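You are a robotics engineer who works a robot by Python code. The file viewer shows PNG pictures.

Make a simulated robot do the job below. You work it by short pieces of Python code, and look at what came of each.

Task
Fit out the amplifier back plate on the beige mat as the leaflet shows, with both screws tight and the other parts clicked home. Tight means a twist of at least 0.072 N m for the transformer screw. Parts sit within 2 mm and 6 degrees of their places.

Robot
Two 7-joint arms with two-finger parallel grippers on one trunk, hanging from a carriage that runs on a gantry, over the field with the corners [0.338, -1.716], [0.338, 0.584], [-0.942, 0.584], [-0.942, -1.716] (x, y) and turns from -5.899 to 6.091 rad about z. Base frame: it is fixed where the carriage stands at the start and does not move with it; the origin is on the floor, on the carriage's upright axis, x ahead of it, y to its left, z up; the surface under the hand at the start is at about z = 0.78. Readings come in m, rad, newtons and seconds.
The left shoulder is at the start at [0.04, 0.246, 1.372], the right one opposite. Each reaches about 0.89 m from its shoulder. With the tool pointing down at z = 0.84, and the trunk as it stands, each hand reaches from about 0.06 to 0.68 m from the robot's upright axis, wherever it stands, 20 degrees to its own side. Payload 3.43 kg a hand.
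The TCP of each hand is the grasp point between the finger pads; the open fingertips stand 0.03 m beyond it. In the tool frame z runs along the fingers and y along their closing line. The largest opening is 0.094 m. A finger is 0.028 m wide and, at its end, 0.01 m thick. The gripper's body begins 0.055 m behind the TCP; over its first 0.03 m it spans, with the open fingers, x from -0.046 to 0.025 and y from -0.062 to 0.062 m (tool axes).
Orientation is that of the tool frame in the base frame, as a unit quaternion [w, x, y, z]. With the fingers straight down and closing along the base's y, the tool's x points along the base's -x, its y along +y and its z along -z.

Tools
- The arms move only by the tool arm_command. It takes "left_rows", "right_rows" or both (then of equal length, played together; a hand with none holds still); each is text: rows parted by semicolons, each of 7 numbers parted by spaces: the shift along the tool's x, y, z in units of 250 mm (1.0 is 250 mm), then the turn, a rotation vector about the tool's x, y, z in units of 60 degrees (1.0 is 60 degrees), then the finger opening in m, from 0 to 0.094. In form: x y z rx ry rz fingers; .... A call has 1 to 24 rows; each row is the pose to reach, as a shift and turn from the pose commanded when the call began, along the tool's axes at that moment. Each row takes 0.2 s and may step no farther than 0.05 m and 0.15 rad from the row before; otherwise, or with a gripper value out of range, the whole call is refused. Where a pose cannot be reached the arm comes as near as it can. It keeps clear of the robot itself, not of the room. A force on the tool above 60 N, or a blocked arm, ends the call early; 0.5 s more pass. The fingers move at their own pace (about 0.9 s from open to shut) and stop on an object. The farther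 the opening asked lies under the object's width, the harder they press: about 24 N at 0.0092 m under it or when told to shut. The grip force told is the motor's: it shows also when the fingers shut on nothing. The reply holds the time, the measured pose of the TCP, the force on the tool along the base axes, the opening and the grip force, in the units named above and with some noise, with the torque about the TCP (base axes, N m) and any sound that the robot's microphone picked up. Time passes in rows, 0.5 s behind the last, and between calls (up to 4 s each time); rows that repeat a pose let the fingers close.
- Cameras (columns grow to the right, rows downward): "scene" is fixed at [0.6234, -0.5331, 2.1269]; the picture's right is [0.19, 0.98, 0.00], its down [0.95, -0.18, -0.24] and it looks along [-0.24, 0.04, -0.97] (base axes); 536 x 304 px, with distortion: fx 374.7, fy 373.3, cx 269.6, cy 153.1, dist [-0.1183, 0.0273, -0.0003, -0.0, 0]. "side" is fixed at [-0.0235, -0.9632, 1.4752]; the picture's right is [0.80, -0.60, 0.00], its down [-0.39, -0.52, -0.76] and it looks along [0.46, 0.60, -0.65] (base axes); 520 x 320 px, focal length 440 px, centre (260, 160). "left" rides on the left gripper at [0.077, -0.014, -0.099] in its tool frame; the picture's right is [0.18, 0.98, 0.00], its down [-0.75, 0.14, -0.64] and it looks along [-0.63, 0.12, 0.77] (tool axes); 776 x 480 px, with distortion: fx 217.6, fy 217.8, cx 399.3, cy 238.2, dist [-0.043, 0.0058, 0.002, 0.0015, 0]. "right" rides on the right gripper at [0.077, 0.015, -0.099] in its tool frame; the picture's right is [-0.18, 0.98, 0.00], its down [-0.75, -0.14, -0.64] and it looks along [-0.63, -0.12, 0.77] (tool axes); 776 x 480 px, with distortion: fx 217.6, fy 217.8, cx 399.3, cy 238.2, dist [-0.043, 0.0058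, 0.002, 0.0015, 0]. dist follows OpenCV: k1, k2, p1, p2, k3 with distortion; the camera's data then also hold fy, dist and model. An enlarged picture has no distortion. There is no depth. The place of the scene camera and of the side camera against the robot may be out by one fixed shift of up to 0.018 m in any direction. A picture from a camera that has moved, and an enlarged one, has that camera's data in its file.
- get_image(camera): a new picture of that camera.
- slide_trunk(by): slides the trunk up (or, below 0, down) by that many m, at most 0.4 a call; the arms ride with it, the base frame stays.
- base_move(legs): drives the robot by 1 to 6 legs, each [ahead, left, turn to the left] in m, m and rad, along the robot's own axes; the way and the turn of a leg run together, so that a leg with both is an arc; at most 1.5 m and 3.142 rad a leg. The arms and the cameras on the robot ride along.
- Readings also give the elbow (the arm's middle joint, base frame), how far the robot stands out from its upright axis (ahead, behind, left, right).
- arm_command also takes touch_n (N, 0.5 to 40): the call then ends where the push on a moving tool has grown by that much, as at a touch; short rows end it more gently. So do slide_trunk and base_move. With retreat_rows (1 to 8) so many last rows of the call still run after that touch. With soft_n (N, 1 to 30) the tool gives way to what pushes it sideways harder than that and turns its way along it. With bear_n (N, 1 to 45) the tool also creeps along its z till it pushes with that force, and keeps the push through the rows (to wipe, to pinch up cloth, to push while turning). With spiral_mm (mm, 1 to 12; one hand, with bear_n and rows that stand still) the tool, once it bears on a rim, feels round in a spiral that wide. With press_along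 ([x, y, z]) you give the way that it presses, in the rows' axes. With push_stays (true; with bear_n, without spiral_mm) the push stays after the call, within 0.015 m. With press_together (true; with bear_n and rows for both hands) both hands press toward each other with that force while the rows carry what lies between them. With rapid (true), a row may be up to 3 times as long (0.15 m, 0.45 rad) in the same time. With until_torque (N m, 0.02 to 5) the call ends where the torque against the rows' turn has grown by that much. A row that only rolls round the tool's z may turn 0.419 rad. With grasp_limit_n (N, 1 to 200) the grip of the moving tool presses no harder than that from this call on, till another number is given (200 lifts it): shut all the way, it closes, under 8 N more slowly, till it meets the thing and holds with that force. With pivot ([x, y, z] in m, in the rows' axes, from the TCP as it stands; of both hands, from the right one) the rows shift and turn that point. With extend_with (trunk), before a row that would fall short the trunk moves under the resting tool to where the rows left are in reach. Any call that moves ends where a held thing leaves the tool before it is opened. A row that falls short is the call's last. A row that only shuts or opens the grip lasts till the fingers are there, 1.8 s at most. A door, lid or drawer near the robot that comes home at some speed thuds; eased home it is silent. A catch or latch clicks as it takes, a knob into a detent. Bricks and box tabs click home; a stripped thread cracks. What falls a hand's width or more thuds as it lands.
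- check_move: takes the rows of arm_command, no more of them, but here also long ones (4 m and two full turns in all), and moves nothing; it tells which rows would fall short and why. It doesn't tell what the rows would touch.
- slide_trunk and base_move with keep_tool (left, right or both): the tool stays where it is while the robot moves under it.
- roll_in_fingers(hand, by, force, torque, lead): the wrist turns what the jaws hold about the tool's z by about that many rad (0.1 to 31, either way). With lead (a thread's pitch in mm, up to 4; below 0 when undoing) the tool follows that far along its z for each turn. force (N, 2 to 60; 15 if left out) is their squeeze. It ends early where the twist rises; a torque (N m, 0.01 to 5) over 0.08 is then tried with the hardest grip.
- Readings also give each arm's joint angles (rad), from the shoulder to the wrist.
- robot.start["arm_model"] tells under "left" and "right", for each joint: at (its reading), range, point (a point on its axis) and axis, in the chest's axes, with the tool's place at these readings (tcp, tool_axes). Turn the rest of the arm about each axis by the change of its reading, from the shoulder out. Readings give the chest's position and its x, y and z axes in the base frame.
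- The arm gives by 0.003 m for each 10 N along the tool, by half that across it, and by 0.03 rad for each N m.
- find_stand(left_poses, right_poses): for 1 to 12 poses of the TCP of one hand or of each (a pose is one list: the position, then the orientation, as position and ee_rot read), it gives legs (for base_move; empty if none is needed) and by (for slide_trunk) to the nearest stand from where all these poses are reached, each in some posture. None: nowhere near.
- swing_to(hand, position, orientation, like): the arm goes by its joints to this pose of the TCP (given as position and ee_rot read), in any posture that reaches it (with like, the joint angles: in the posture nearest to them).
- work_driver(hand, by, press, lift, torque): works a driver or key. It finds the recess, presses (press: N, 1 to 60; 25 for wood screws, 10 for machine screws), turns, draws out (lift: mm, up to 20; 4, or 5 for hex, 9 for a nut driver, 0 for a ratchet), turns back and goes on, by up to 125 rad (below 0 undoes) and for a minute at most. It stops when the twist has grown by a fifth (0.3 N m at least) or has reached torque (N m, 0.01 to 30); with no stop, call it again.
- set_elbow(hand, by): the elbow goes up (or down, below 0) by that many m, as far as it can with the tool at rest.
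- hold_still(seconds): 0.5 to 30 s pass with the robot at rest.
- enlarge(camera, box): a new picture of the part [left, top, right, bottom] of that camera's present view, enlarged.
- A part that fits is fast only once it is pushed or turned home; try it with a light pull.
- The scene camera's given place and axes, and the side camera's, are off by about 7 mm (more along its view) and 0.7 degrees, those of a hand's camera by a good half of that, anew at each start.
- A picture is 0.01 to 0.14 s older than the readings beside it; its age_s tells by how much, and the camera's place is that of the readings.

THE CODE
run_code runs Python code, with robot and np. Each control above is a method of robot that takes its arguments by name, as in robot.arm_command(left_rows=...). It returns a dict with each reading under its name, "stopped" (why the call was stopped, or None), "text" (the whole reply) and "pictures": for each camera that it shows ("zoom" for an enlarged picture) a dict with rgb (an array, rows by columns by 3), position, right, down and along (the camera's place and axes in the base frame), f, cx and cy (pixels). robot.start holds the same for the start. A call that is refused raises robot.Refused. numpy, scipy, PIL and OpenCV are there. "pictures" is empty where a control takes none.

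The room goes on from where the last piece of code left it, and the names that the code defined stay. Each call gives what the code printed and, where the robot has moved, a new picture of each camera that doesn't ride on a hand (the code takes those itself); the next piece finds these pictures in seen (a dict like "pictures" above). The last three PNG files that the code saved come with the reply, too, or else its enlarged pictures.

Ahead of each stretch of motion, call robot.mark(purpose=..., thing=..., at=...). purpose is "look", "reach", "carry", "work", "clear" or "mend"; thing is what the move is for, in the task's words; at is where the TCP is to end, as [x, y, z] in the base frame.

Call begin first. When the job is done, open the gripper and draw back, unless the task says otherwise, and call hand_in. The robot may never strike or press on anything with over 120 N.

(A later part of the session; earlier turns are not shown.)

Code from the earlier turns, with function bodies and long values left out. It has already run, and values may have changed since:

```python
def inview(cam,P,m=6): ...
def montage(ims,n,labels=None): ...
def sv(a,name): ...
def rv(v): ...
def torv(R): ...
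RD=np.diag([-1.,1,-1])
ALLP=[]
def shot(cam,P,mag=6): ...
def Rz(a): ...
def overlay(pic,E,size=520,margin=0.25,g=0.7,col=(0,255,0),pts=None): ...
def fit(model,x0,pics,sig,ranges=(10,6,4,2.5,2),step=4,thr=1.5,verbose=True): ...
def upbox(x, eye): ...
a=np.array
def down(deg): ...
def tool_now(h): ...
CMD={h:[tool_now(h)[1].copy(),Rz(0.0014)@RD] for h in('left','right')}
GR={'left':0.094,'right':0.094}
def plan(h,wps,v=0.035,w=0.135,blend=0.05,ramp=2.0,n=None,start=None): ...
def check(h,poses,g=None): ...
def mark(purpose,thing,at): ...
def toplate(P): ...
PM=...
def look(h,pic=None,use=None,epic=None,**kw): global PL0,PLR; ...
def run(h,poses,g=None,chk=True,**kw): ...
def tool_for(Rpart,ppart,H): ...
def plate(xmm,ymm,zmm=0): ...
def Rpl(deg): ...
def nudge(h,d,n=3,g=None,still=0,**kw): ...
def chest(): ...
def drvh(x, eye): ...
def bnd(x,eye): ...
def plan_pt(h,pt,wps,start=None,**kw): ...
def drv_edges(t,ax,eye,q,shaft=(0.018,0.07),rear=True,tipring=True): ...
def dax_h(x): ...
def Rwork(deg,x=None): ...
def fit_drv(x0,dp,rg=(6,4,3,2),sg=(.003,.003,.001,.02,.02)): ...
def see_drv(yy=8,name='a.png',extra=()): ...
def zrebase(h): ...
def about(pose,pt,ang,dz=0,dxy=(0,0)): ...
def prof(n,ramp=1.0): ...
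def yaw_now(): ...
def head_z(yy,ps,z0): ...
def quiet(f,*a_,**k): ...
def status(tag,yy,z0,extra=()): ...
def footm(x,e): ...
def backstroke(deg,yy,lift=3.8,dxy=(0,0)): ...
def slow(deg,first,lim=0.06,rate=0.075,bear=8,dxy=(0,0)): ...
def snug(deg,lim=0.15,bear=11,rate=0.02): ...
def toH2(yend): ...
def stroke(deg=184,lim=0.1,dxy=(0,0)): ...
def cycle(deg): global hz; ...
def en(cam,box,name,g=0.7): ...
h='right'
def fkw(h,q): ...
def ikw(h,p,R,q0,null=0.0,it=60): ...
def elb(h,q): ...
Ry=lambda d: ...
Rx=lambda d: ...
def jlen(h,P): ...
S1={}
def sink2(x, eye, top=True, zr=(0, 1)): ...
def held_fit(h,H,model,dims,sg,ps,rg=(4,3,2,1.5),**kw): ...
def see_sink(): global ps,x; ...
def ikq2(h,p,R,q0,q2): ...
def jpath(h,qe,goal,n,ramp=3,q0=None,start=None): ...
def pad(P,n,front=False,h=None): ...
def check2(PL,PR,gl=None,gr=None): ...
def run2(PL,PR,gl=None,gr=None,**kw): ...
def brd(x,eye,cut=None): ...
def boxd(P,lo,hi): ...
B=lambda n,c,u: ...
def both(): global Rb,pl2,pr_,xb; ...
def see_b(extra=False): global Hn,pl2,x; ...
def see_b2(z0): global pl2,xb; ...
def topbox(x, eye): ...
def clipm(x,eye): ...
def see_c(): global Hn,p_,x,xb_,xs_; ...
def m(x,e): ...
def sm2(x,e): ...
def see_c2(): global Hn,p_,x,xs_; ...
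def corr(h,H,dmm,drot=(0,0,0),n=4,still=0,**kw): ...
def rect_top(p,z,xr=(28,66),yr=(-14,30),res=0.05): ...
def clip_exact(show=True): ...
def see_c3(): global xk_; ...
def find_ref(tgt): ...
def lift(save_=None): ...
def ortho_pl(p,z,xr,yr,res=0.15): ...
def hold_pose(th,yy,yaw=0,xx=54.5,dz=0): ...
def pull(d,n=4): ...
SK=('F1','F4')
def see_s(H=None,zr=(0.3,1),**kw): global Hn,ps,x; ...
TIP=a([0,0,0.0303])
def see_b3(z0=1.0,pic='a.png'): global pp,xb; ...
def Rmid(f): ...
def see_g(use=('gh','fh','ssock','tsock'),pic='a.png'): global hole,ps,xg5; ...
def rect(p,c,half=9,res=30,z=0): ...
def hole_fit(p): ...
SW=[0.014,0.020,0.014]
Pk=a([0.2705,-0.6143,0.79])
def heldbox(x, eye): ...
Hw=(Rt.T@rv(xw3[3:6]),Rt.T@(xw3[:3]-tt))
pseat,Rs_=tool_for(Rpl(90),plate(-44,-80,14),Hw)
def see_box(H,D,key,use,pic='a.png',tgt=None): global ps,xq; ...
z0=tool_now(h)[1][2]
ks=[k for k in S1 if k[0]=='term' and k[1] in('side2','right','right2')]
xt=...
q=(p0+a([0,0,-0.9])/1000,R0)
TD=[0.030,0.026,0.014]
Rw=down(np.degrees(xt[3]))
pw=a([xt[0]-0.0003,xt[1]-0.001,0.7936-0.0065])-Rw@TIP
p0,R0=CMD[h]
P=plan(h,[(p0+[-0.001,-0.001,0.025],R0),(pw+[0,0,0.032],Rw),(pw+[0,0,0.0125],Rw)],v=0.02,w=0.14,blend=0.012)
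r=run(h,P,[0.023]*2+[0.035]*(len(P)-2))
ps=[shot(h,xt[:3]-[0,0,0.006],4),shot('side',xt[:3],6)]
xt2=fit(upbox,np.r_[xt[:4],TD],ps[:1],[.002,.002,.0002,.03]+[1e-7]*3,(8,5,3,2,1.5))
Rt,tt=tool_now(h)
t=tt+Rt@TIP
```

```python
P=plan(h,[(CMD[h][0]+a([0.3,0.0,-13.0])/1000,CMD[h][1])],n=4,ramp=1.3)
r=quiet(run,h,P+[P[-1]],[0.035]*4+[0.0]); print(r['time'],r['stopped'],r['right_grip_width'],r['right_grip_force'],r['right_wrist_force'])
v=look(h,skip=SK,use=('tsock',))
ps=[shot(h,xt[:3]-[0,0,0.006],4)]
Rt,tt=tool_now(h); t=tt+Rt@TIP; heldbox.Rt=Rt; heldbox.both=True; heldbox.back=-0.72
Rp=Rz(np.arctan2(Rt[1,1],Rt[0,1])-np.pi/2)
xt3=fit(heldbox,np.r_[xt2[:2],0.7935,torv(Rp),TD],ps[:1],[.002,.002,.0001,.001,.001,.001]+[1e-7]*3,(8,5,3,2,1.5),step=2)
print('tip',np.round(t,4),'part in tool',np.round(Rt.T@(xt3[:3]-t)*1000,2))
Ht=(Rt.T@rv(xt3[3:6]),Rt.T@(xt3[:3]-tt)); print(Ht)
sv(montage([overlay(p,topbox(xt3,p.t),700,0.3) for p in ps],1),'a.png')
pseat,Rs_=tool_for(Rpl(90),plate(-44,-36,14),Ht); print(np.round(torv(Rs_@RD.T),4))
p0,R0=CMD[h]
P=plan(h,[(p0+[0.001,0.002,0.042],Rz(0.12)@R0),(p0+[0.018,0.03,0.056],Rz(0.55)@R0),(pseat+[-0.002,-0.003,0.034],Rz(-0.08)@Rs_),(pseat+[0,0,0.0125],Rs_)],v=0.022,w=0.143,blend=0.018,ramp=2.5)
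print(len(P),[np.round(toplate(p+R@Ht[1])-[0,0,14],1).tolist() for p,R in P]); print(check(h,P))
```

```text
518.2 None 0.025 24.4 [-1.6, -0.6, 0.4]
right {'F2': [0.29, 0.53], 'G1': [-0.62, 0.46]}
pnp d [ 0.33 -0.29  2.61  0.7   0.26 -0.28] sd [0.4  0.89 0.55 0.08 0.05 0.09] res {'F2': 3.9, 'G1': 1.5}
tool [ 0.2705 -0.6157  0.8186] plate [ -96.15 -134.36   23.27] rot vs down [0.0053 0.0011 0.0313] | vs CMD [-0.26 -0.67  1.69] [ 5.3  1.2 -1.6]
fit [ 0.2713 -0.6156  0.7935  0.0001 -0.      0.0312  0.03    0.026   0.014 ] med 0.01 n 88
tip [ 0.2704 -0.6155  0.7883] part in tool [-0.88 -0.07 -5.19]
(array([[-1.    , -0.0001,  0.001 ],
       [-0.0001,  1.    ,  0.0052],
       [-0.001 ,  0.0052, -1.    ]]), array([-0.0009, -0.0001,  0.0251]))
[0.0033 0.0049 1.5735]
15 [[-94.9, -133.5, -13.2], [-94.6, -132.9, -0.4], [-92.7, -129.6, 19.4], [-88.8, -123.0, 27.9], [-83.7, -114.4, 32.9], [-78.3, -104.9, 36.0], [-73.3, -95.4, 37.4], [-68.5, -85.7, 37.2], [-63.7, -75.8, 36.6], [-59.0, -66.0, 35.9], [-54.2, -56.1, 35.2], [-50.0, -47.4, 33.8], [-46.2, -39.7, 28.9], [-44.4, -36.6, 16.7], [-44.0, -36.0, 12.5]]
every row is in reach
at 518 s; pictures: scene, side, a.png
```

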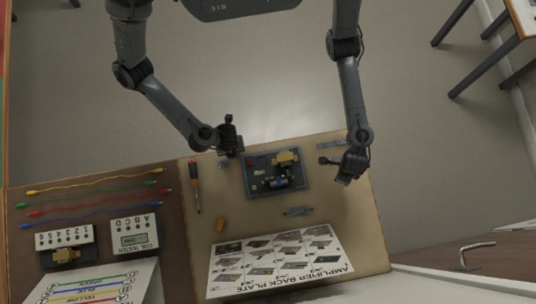

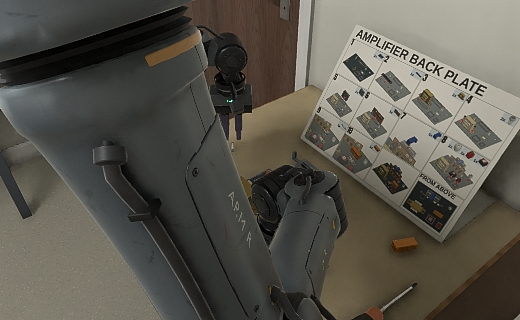

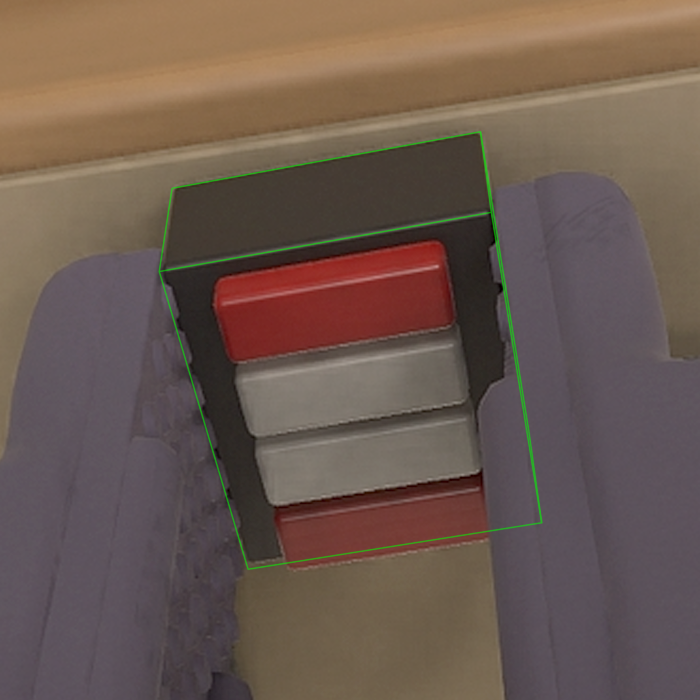

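```python
mark('carry','terminal block',pseat)
r=run(h,P)
see_box(Ht,TD,'tsock',('fh','post1','ssock'))
```

```text
stopped: None | time: 521.7 | right_position: [0.3216, -0.5175, 0.8483] | right_ee_rot: [0.0, 0.708, -0.706, -0.001] | right_wrist_force: [-0.1, -0.1, -0.2] | right_wrist_torque: [0.0, 0.0, 0.0] | right_grip_width: 0.025 | right_grip_force: 24.0 | right_joint angles: [0.469, 0.216, -1.119, 1.279, -1.145, -0.997, 0.557] | right_elbow: [0.1833, -0.7786, 1.1735] | right joints allow a turn about the tool's z of: [4.712, -4.538] | chest position: [-0.0192, -0.4888, 1.4643]
in hand [-0.91  0.17 25.12] d [-0.03  0.24  0.01] [ 0.   0.  -0.1] | plate [-43.59 -35.77  27.39]
bottom [-43.6  -35.7   13.39] rot [4.7 1.  4.5] tip [-43.44 -36.66  22.21] vs CMD [0.68 0.09 0.89] [4.7 1.  4.4]
at 522 s; pictures: scene, side, e.png, a.png
```

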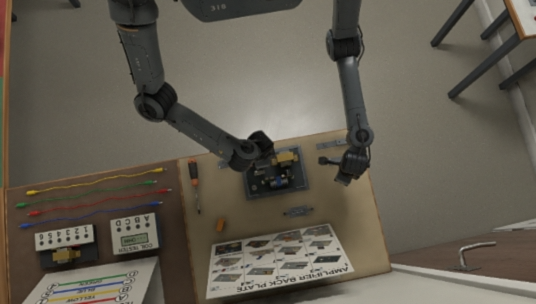

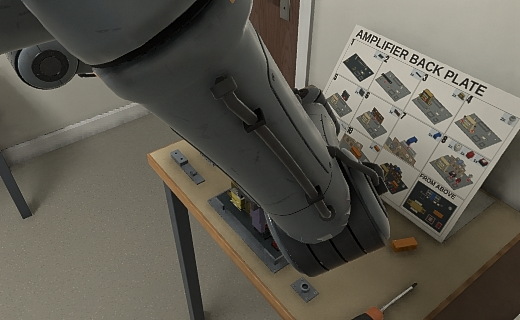

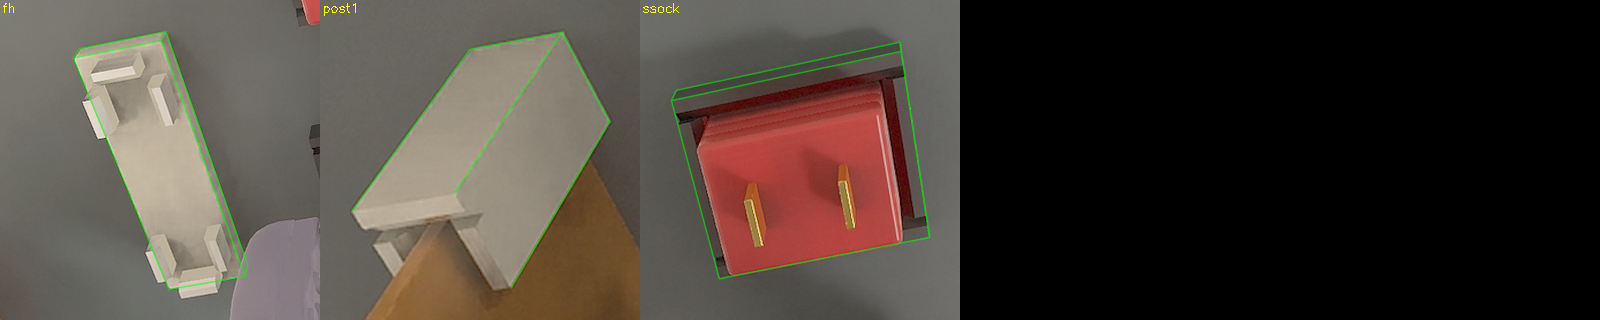

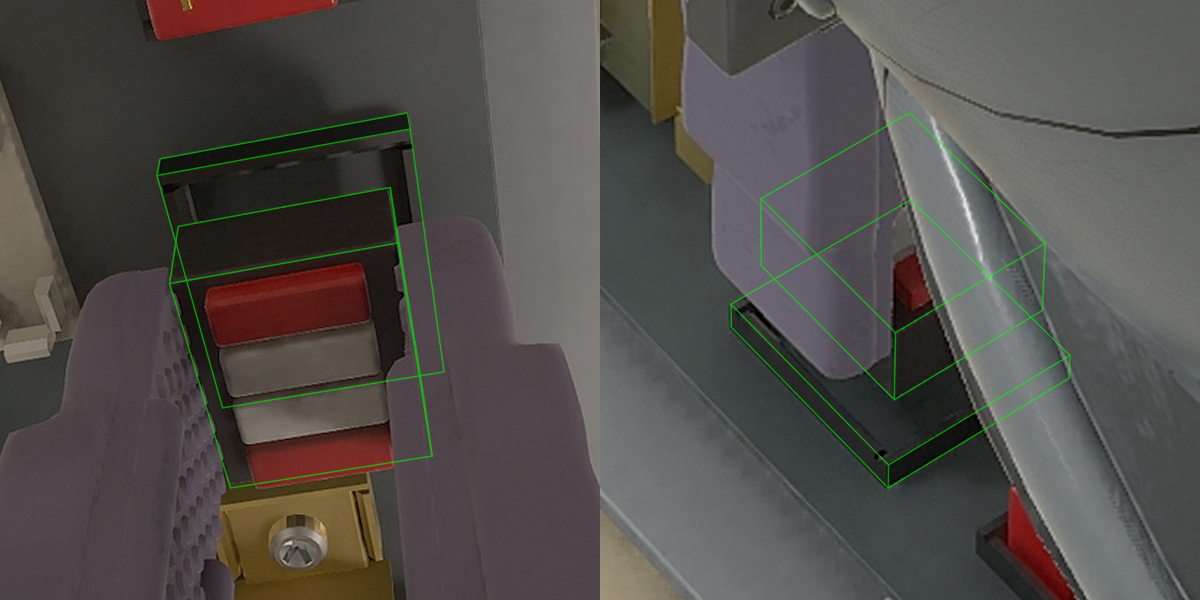

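```python
r=quiet(corr,h,Ht,[-0.35,-0.7,-6.6],[0,0,-2],n=3); print(r['stopped'],r['right_wrist_force'])
see_box(Ht,TD,'tsock',('fh','post1'))
```

```text
None [0.1, -0.5, 0.3]
in hand [-0.81  0.09 25.1 ] d [ 0.08  0.16 -0.01] [0. 0. 0.] | plate [-43.71 -37.38  19.73]
bottom [-43.7  -37.35   5.73] rot [ 2.3 -1.   2.3] tip [-43.64 -38.18  14.53] vs CMD [ 0.78 -0.66 -0.18] [ 2.3 -0.9  4.3]
at 523 s; pictures: scene, side, e.png, a.png
```

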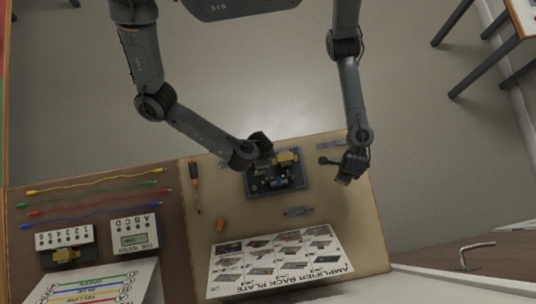

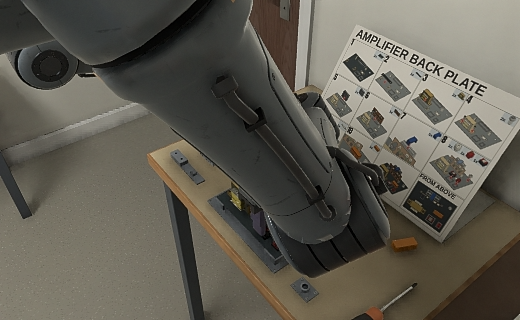

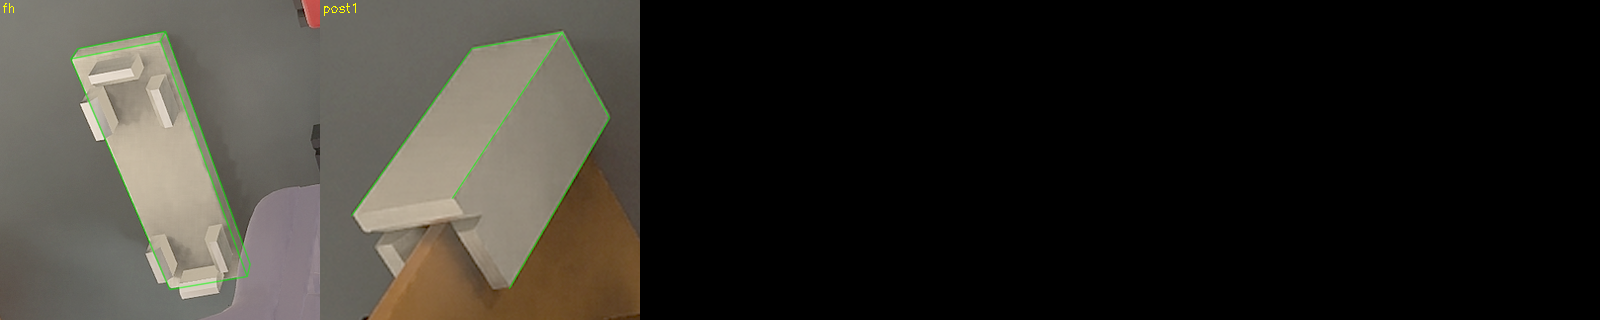

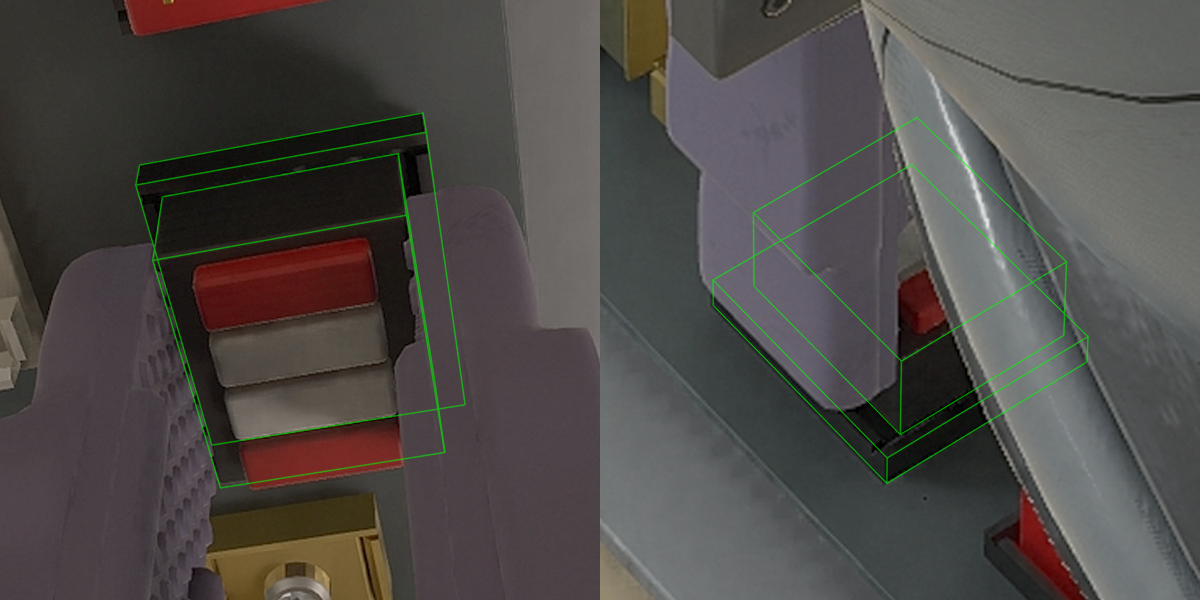

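```python
mark('work','terminal block',pseat)
p0,R0=CMD[h]
P=[(p0+a([-0.2,0.85,z])/1000,R0) for z in(-0.2,-1.2,-3.0,-5.0,-7.0,-8.7,-9.6)]
r=run(h,P,touch_n=15)
see_box(Ht,TD,'tsock',('fh','post1'))
```

```text
stopped: None | time: 524.1 | right_position: [0.3212, -0.5161, 0.8362] | right_ee_rot: [0.003, 0.709, -0.706, 0.0] | right_wrist_force: [-1.3, -3.5, 10.1] | right_wrist_torque: [-0.14, 0.05, 0.0] | right_grip_width: 0.025 | right_grip_force: 23.9 | right_joint angles: [0.471, 0.206, -1.147, 1.237, -1.08, -0.981, 0.513] | right_elbow: [0.1833, -0.7754, 1.17] | right joints allow a turn about the tool's z of: [4.538, -4.538] | chest position: [-0.0199, -0.4895, 1.4633] | heard: snap
in hand [-1.37 -0.18 25.1 ] d [-0.49 -0.12 -0.01] [-0.  -0.   0.1] | plate [-44.04 -35.36  14.65]
bottom [-44.06 -35.39   0.65] rot [-2.2  1.5  2.1] tip [-44.26 -36.75   9.46] vs CMD [0.43 0.06 4.35] [-2.2  1.5  4.2]
at 524 s; pictures: scene, side, e.png, a.png
```

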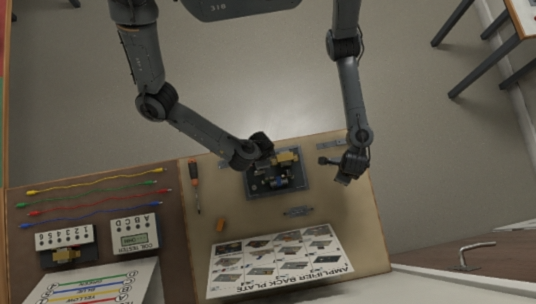

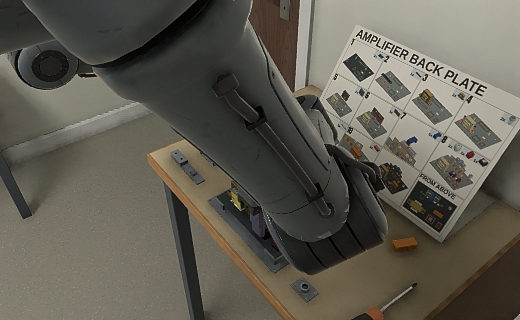

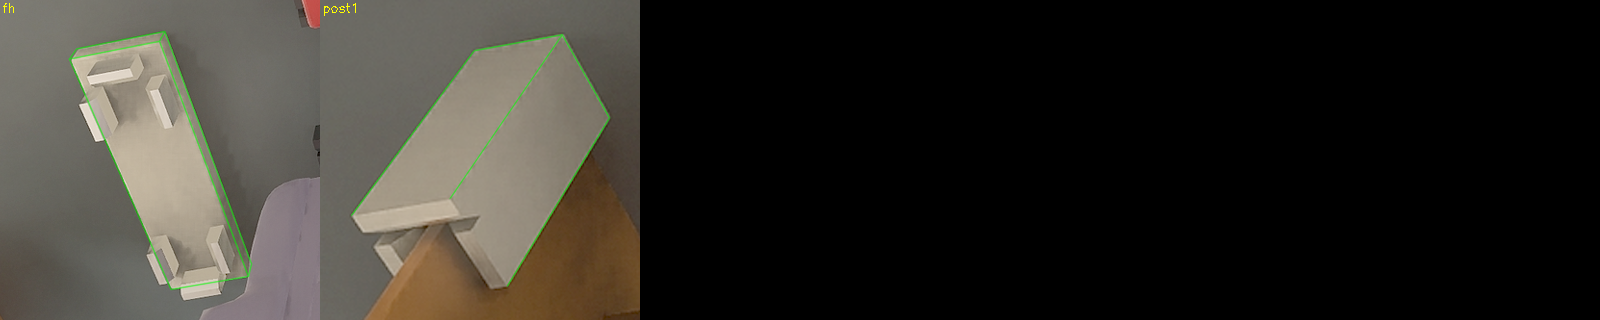

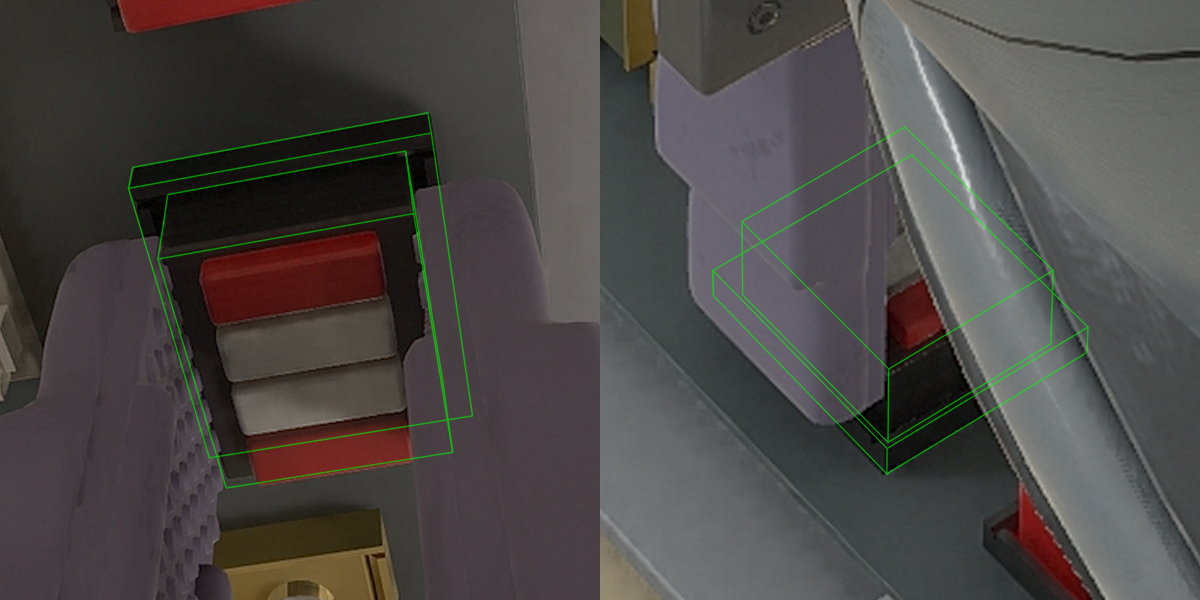

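```python
Rt,tt=tool_now(h); d=(tt-CMD[h][0])*1000; z0=tt[2]
r=quiet(nudge,h,[0,-0.2,d[2]+0.9],n=3,still=2); print(r['time'],r['stopped'],r.get('heard'),r['right_mean force'],r['right_wrist_torque'])
v=quiet(look,h,use=('fh','post1'),skip=SK); print('rose',round((tool_now(h)[1][2]-z0)*1000,2))
Hh=plate(*PM['fh'][0]); cand=[]
for i,p in enumerate(ALLP):
    u=p.proj(Hh[None])[0]; H_,W_=p.rgb.shape[:2]
    if abs(u[0]-W_/2)<40 and abs(u[1]-H_/2)<40 and (Hh-p.t)@p.R[:,2]>0: cand.append(i)
print(PM['fh'][0],[(i,np.round(toplate(ALLP[i].t)).astype(int).tolist()) for i in cand])
```

```text
525.2 None None [0.87, -1.0, -5.72] [-0.12, -0.01, -0.09]
rose -0.02
(-5, -52, 3) [(61, [257, -55, 1328]), (62, [-396, -480, 672]), (63, [-65, -26, 394]), (103, [-106, 34, 166]), (111, [-108, 33, 154]), (116, [-108, 33, 154]), (123, [-108, 33, 154]), (136, [-23, -76, 147]), (143, [-21, -73, 141]), (150, [-23, -76, 140]), (157, [-23, -75, 133]), (164, [-23, -75, 133]), (211, [-116, 34, 293]), (260, [-116, 101, 292]), (335, [-31, 24, 176]), (343, [-30, 23, 168]), (351, [-29, 23, 161]), (359, [-29, 23, 161]), (384, [44, -64, 235]), (391, [46, -66, 201]), (397, [45, -66, 177]), (403, [42, -65, 185]), (409, [42, -65, 176]), (471, [31, -71, 205]), (477, [30, -72, 192]), (483, [30, -71, 182]), (489, [31, -71, 179]), (496, [30, -72, 179]), (503, [31, -72, 178]), (510, [29, -73, 181]), (517, [30, -73, 192]), (524, [30, -72, 192]), (531, [31, -72, 182]), (538, [29, -71, 180]), (545, [29, -72, 180]), (552, [29, -72, 180]), (559, [31, -72, 179]), (566, [30, -72, 190]), (572, [32, -72, 185]), (578, [32, -72, 190]), (582, [30, -73, 182]), (588, [31, -73, 182]), (592, [31, -73, 183]), (598, [40, -72, 194]), (604, [39, -73, 185]), (610, [39, -73, 183]), (616, [39, -73, 182]), (622, [39, -73, 182]), (630,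 [37, -73, 184]), (637, [38, -73, 182]), (648, [39, -73, 188]), (660, [18, -120, 188]), (665, [17, -121, 177]), (670, [17, -121, 182]), (692, [-27, 24, 233]), (700, [-27, 23, 233]), (706, [-27, 23, 233]), (712, [-30, 23, 186]), (720, [-30, 23, 186]), (728, [-28, 24, 175]), (736, [-29, 23, 174]), (744, [-29, 24, 168]), (752, [-29, 24, 169]), (757, [17, -119, 190]), (763, [18, -120, 180]), (769, [19, -119, 194]), (775, [18, -120, 179]), (781, [17, -119, 179]), (818, [60, 2, 147]), (823, [61, 2, 147]), (826, [61, 2, 147]), (831, [62, 1, 141]), (836, [62, 0, 132]), (841, [62, 0, 132]), (850, [-123, -62, 150]), (868, [-57, -117, 153]), (873, [-58, -119, 145]), (877, [-58, -117, 140]), (881, [-60, -116, 140])]
at 525 s; pictures: scene, side, 3535_zoom.png, 3536_zoom.png, 3537_zoom.png
```

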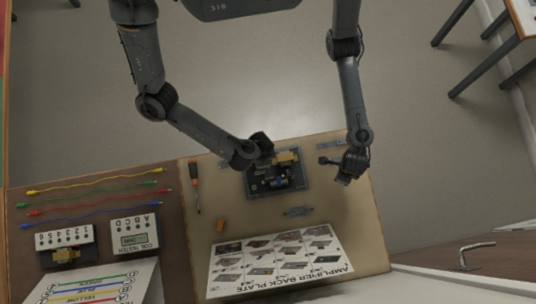

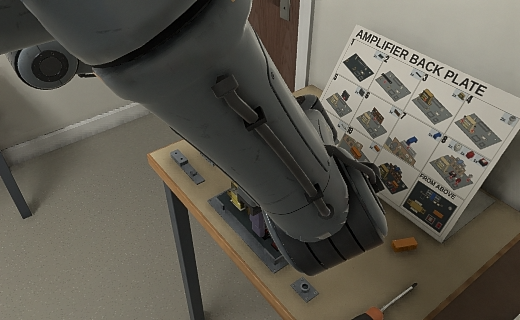

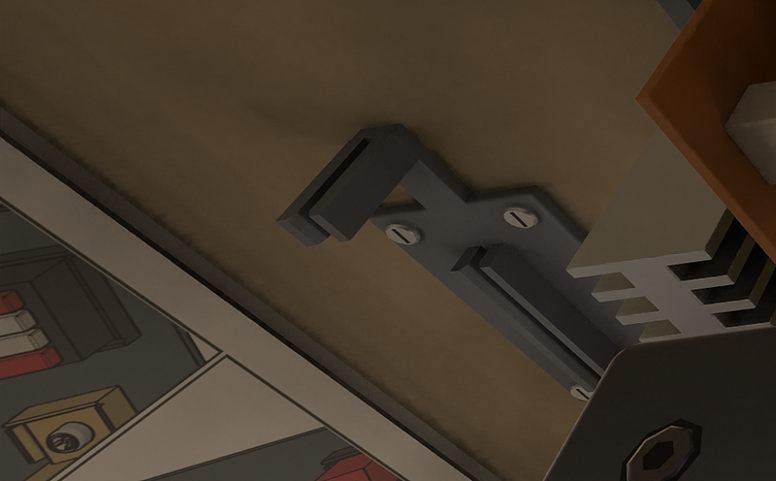

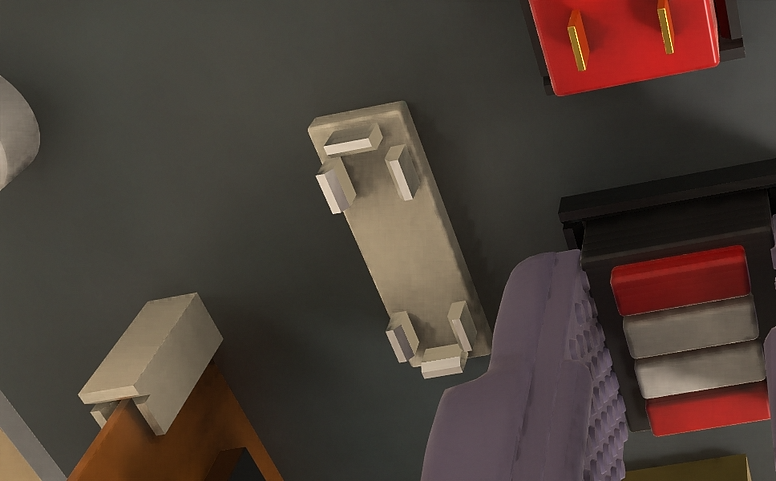

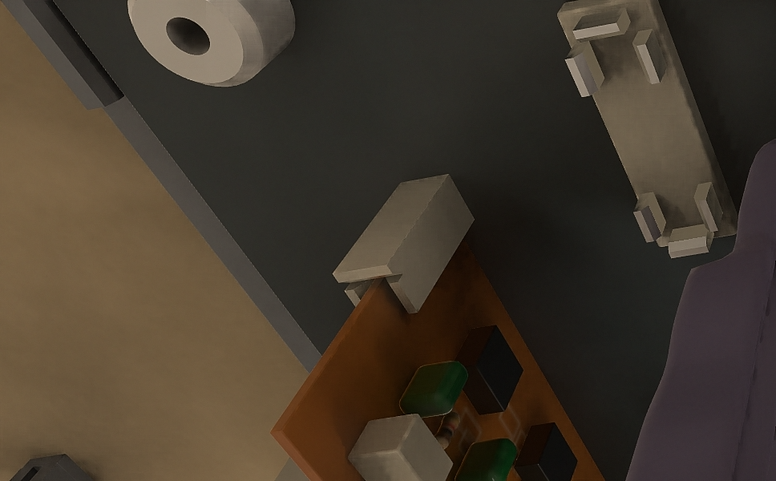

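```python
ids=[164,123,836,868,775,850]
out=[]
for i in ids:
    p=ALLP[i]; out.append(overlay(p,[],620,0.08,0.8,pts=[plate(-5+sx*7,-52+sy*21,z) for sx in(-1,1) for sy in(-1,1) for z in(0,12)]))
sv(montage(out,3,[str(np.round(toplate(ALLP[i].t)).tolist()) for i in ids]),'a.png')
out=[]
for i in ids:
    p=ALLP[i]; out.append(overlay(p,[],620,0.05,0.8,pts=[plate(-5+sx*7,-52+sy,z) for sx in(-1,1) for sy in(7,21) for z in(3,12)]))
sv(montage(out,3,[str(np.round(toplate(ALLP[i].t)).tolist()) for i in ids]),'b.png')
```

```text
at 525 s; pictures: a.png, b.png
```

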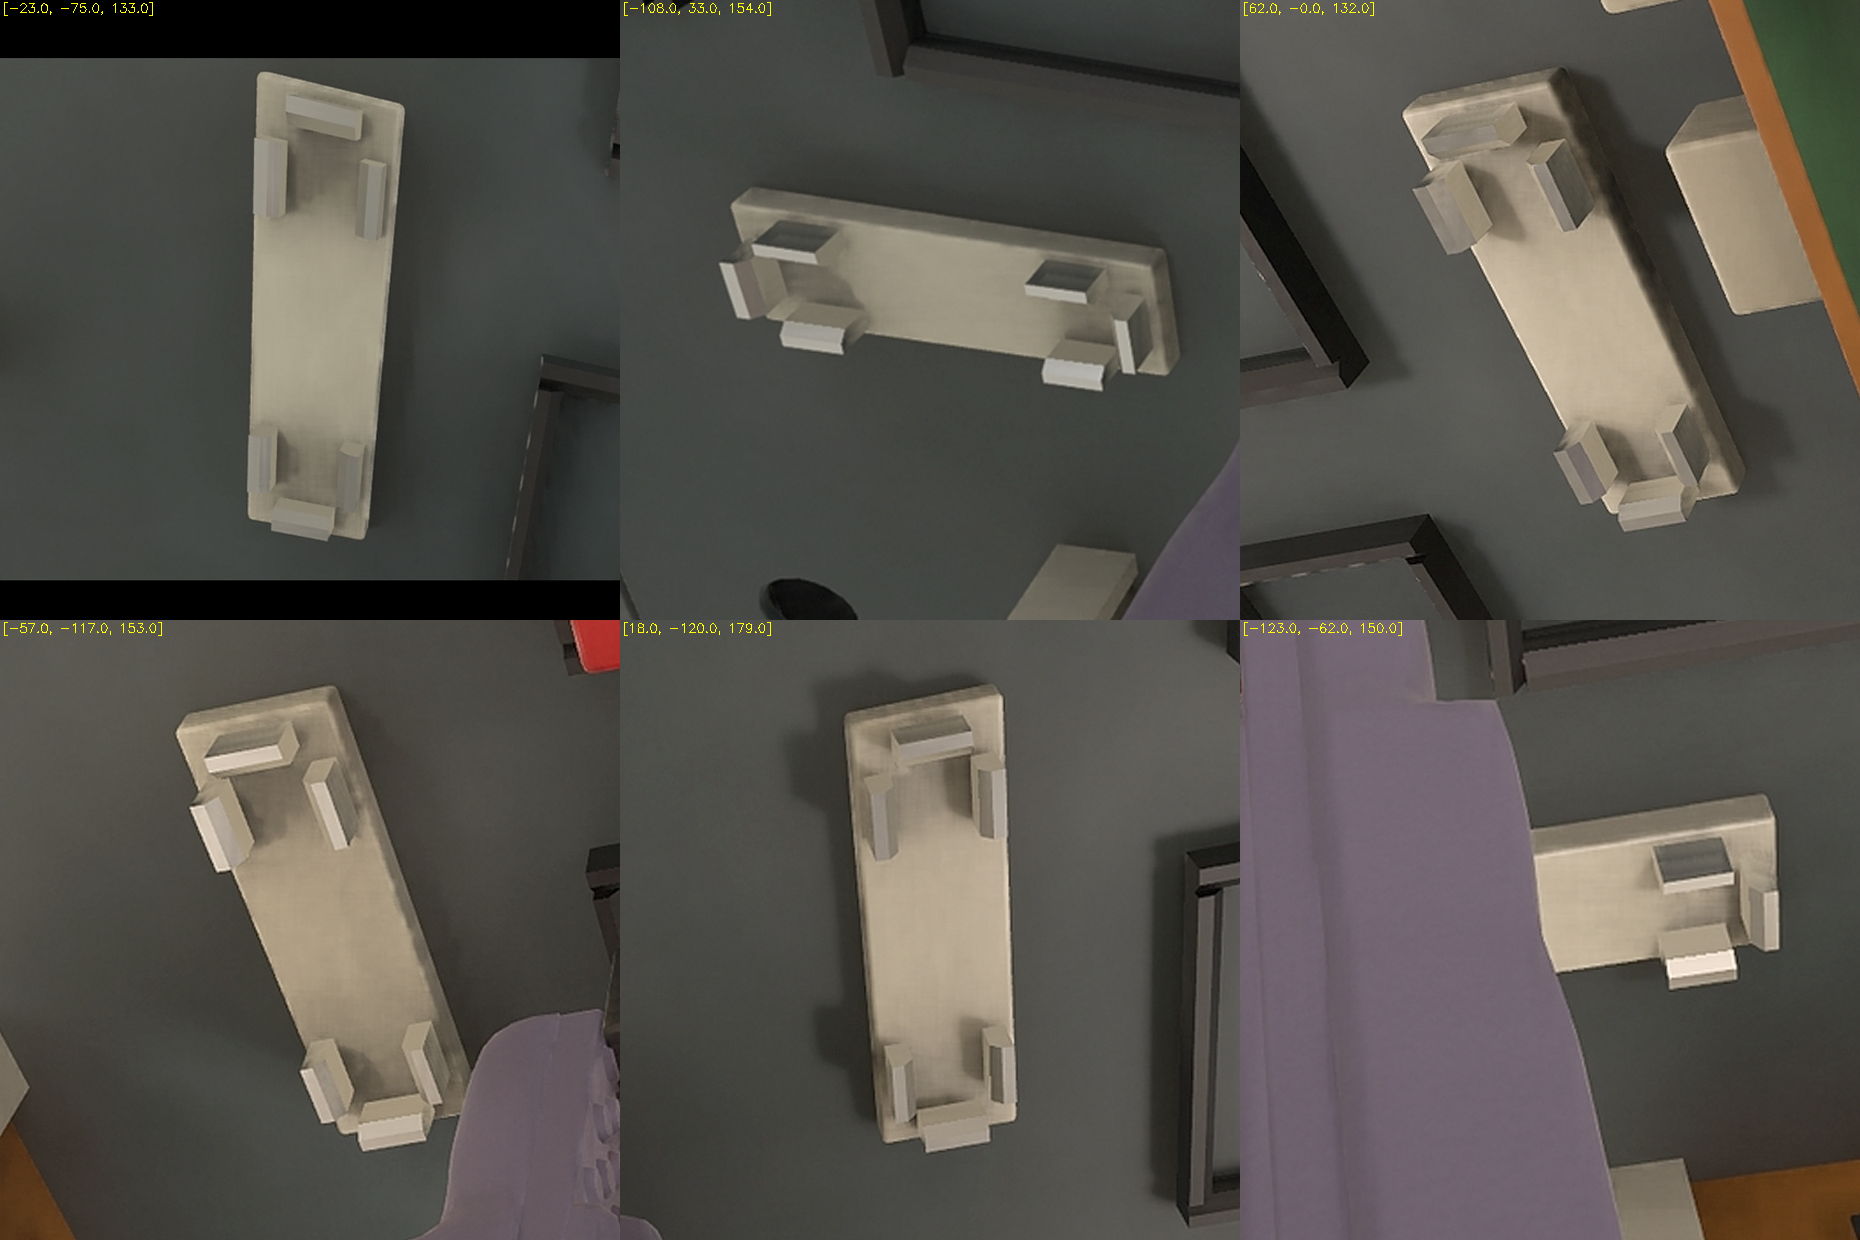

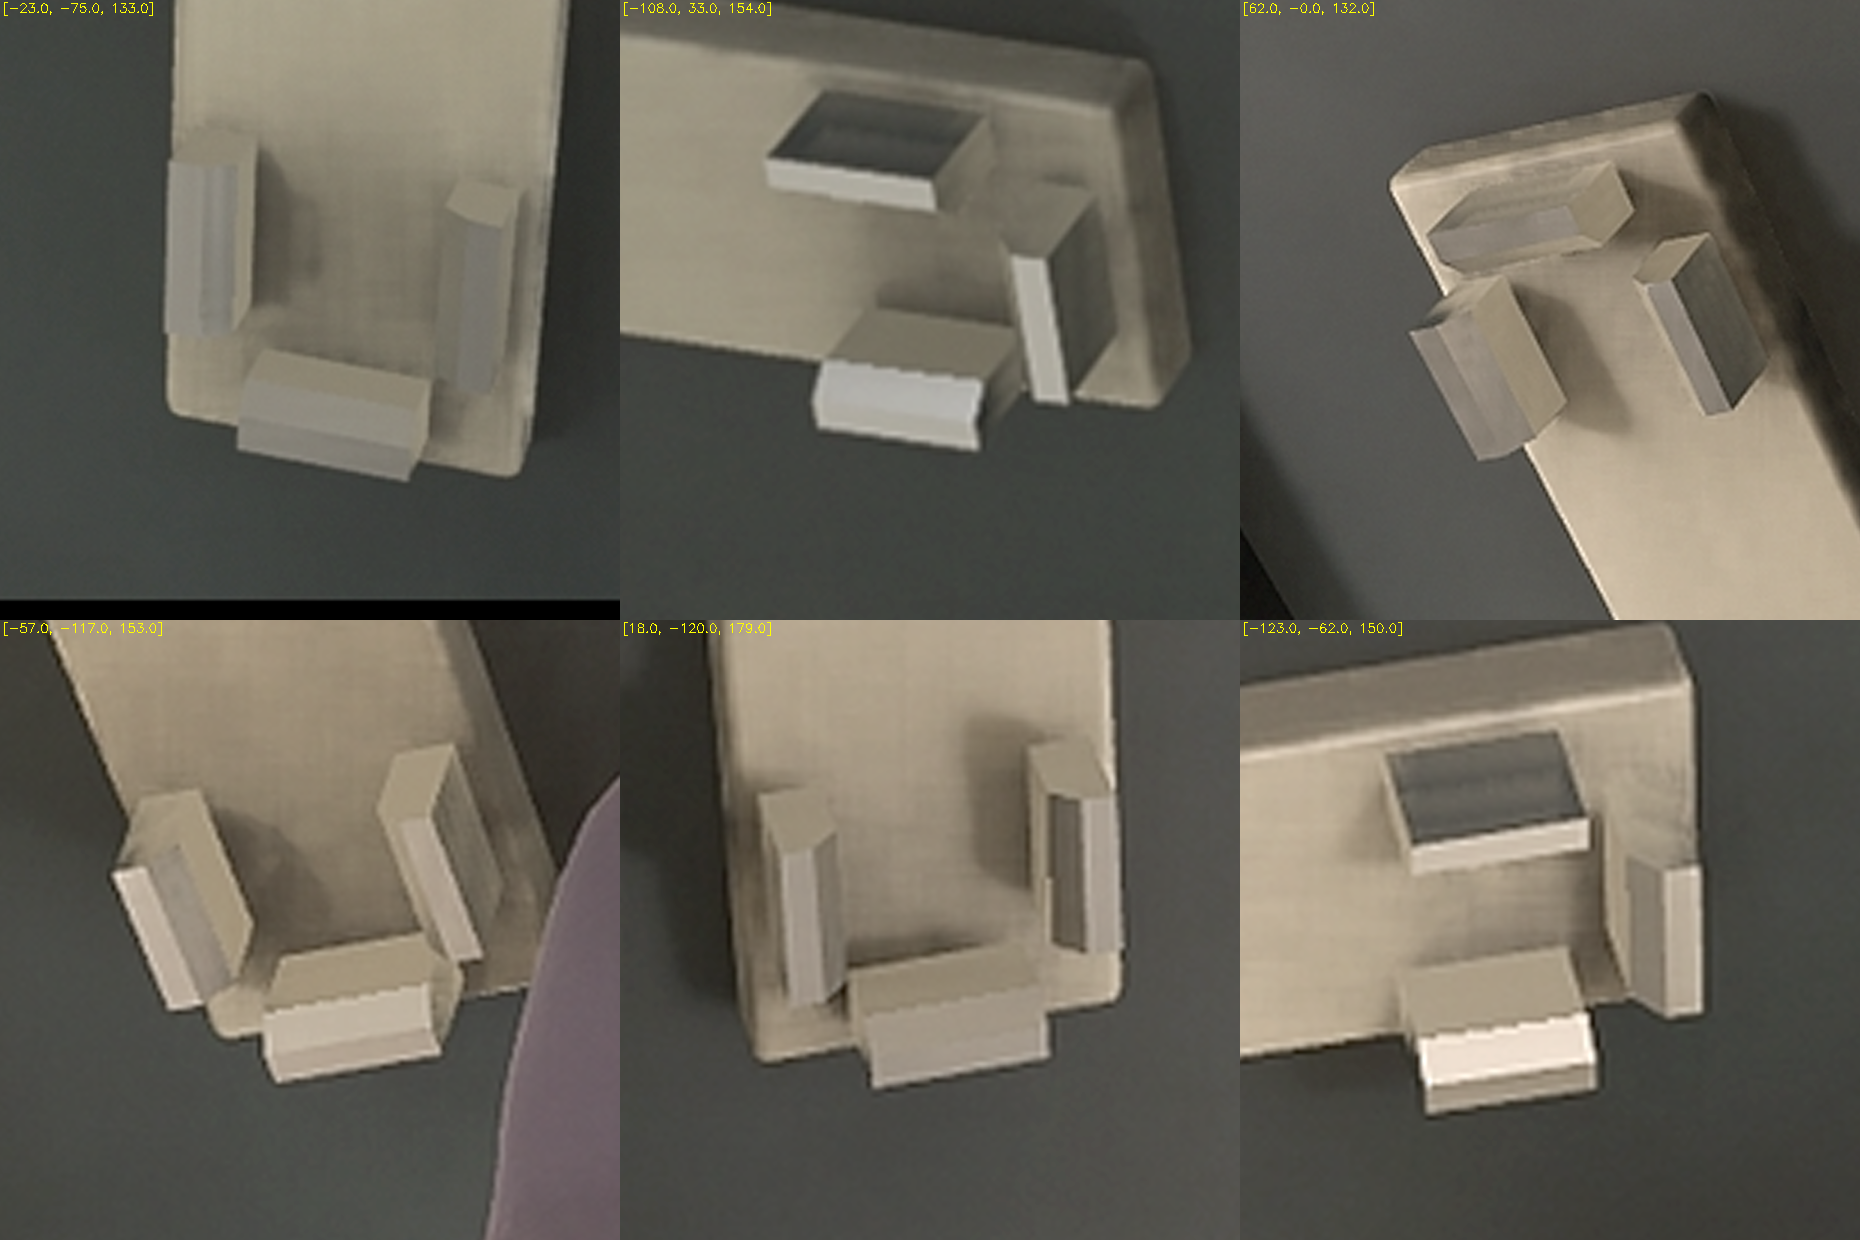

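```python
def prism(prof,f,s0,s1,eye):
    # prof: convex polygon (n,z) counter-clockwise; f(n,s,z)->world
    A=[f(n,s0,z) for n,z in prof]; B=[f(n,s1,z) for n,z in prof]; c=(np.mean(A,0)+np.mean(B,0))/2; m=len(prof); vis=[]
    def seen_(P_):
        nn=np.cross(P_[1]-P_[0],P_[2]-P_[0]); nn=nn*np.sign(nn@(P_[0]-c)); v_=eye-P_[0]; return nn@v_/np.linalg.norm(nn)/np.linalg.norm(v_)>0.0
    vis=[seen_([A[i],A[(i+1)%m],B[i]]) for i in range(m)]; va=seen_(A); vb=seen_(B); E=[]
    for i in range(m):
        E.append((A[i],B[i]) if vis[i] or vis[i-1] else None)
        E.append((A[i],A[(i+1)%m]) if vis[i] or va else None); E.append((B[i],B[(i+1)%m]) if vis[i] or vb else None)
    return E
def holder(x,eye,c=None):
    xi,xo,xt_,zb,zt,y0,y1,yi,yo,yt,w,z0=x[:12]; E=[]; o=holder.off.get(tuple(np.round(eye,4)),0); dx,dy=(x[12+2*o:14+2*o] if len(x)>12 else (0,0))
    P0=plate(-5+dx,-52+dy,0); Rr=Rpl(0)/1000
    for s in(-1,1):
        for t in(-1,1): E+=prism([(xi,z0),(xo,z0),(xo,zt),(xt_,zt),(xi,zb)],lambda n,u,z: P0+Rr@[s*n,t*u,z],y0,y1,eye)
        E+=prism([(yi,z0),(yo,z0),(yo,zt),(yt,zt),(yi,zb)],lambda n,u,z: P0+Rr@[u,s*n,z],-w,w,eye)
    return E
ids=[164,123,836,868,775,103,823,877]
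holder.off={tuple(np.round(ALLP[i].t,4)):k for k,i in enumerate(ids)}
xh0=np.r_[3.4,5.2,4.3,7.5,9.3,9.6,15.4,16.3,18.2,17.2,3.1,4.0,np.zeros(2*len(ids))]
xH=fit(holder,xh0,[ALLP[i] for i in ids],[.4]*11+[.2]+[.2]*(2*len(ids)),(5,3,2,1.5),step=2)
print(dict(zip('xi xo xt zb zt y0 y1 yi yo yt w z0'.split(),np.round(xH[:12],2))))
out=[overlay(ALLP[i],holder(xH,ALLP[i].t),620,0.05,0.8,pts=[plate(-5+sx*7,-52+sy,z) for sx in(-1,1) for sy in(7,21) for z in(3,12)]) for i in ids[:6]]
sv(montage(out,3),'b.png')
```

```text
fit [ 3.5456  5.6734  4.4951  7.5931  8.8897  9.4756 15.0809 16.4761 18.5876 17.4179  3.0484  3.8957  0.2162  0.0413 -0.8319 -0.0671 -0.1855 -0.1317  0.0437
  0.1258 -0.6584  0.1169 -0.3457 -0.0031 -0.1443 -0.0693  0.0057  0.1986] med 0.24 n 5110
{'xi': np.float64(3.55), 'xo': np.float64(5.67), 'xt': np.float64(4.5), 'zb': np.float64(7.59), 'zt': np.float64(8.89), 'y0': np.float64(9.48), 'y1': np.float64(15.08), 'yi': np.float64(16.48), 'yo': np.float64(18.59), 'yt': np.float64(17.42), 'w': np.float64(3.05), 'z0': np.float64(3.9)}
at 525 s; pictures: b.png
```

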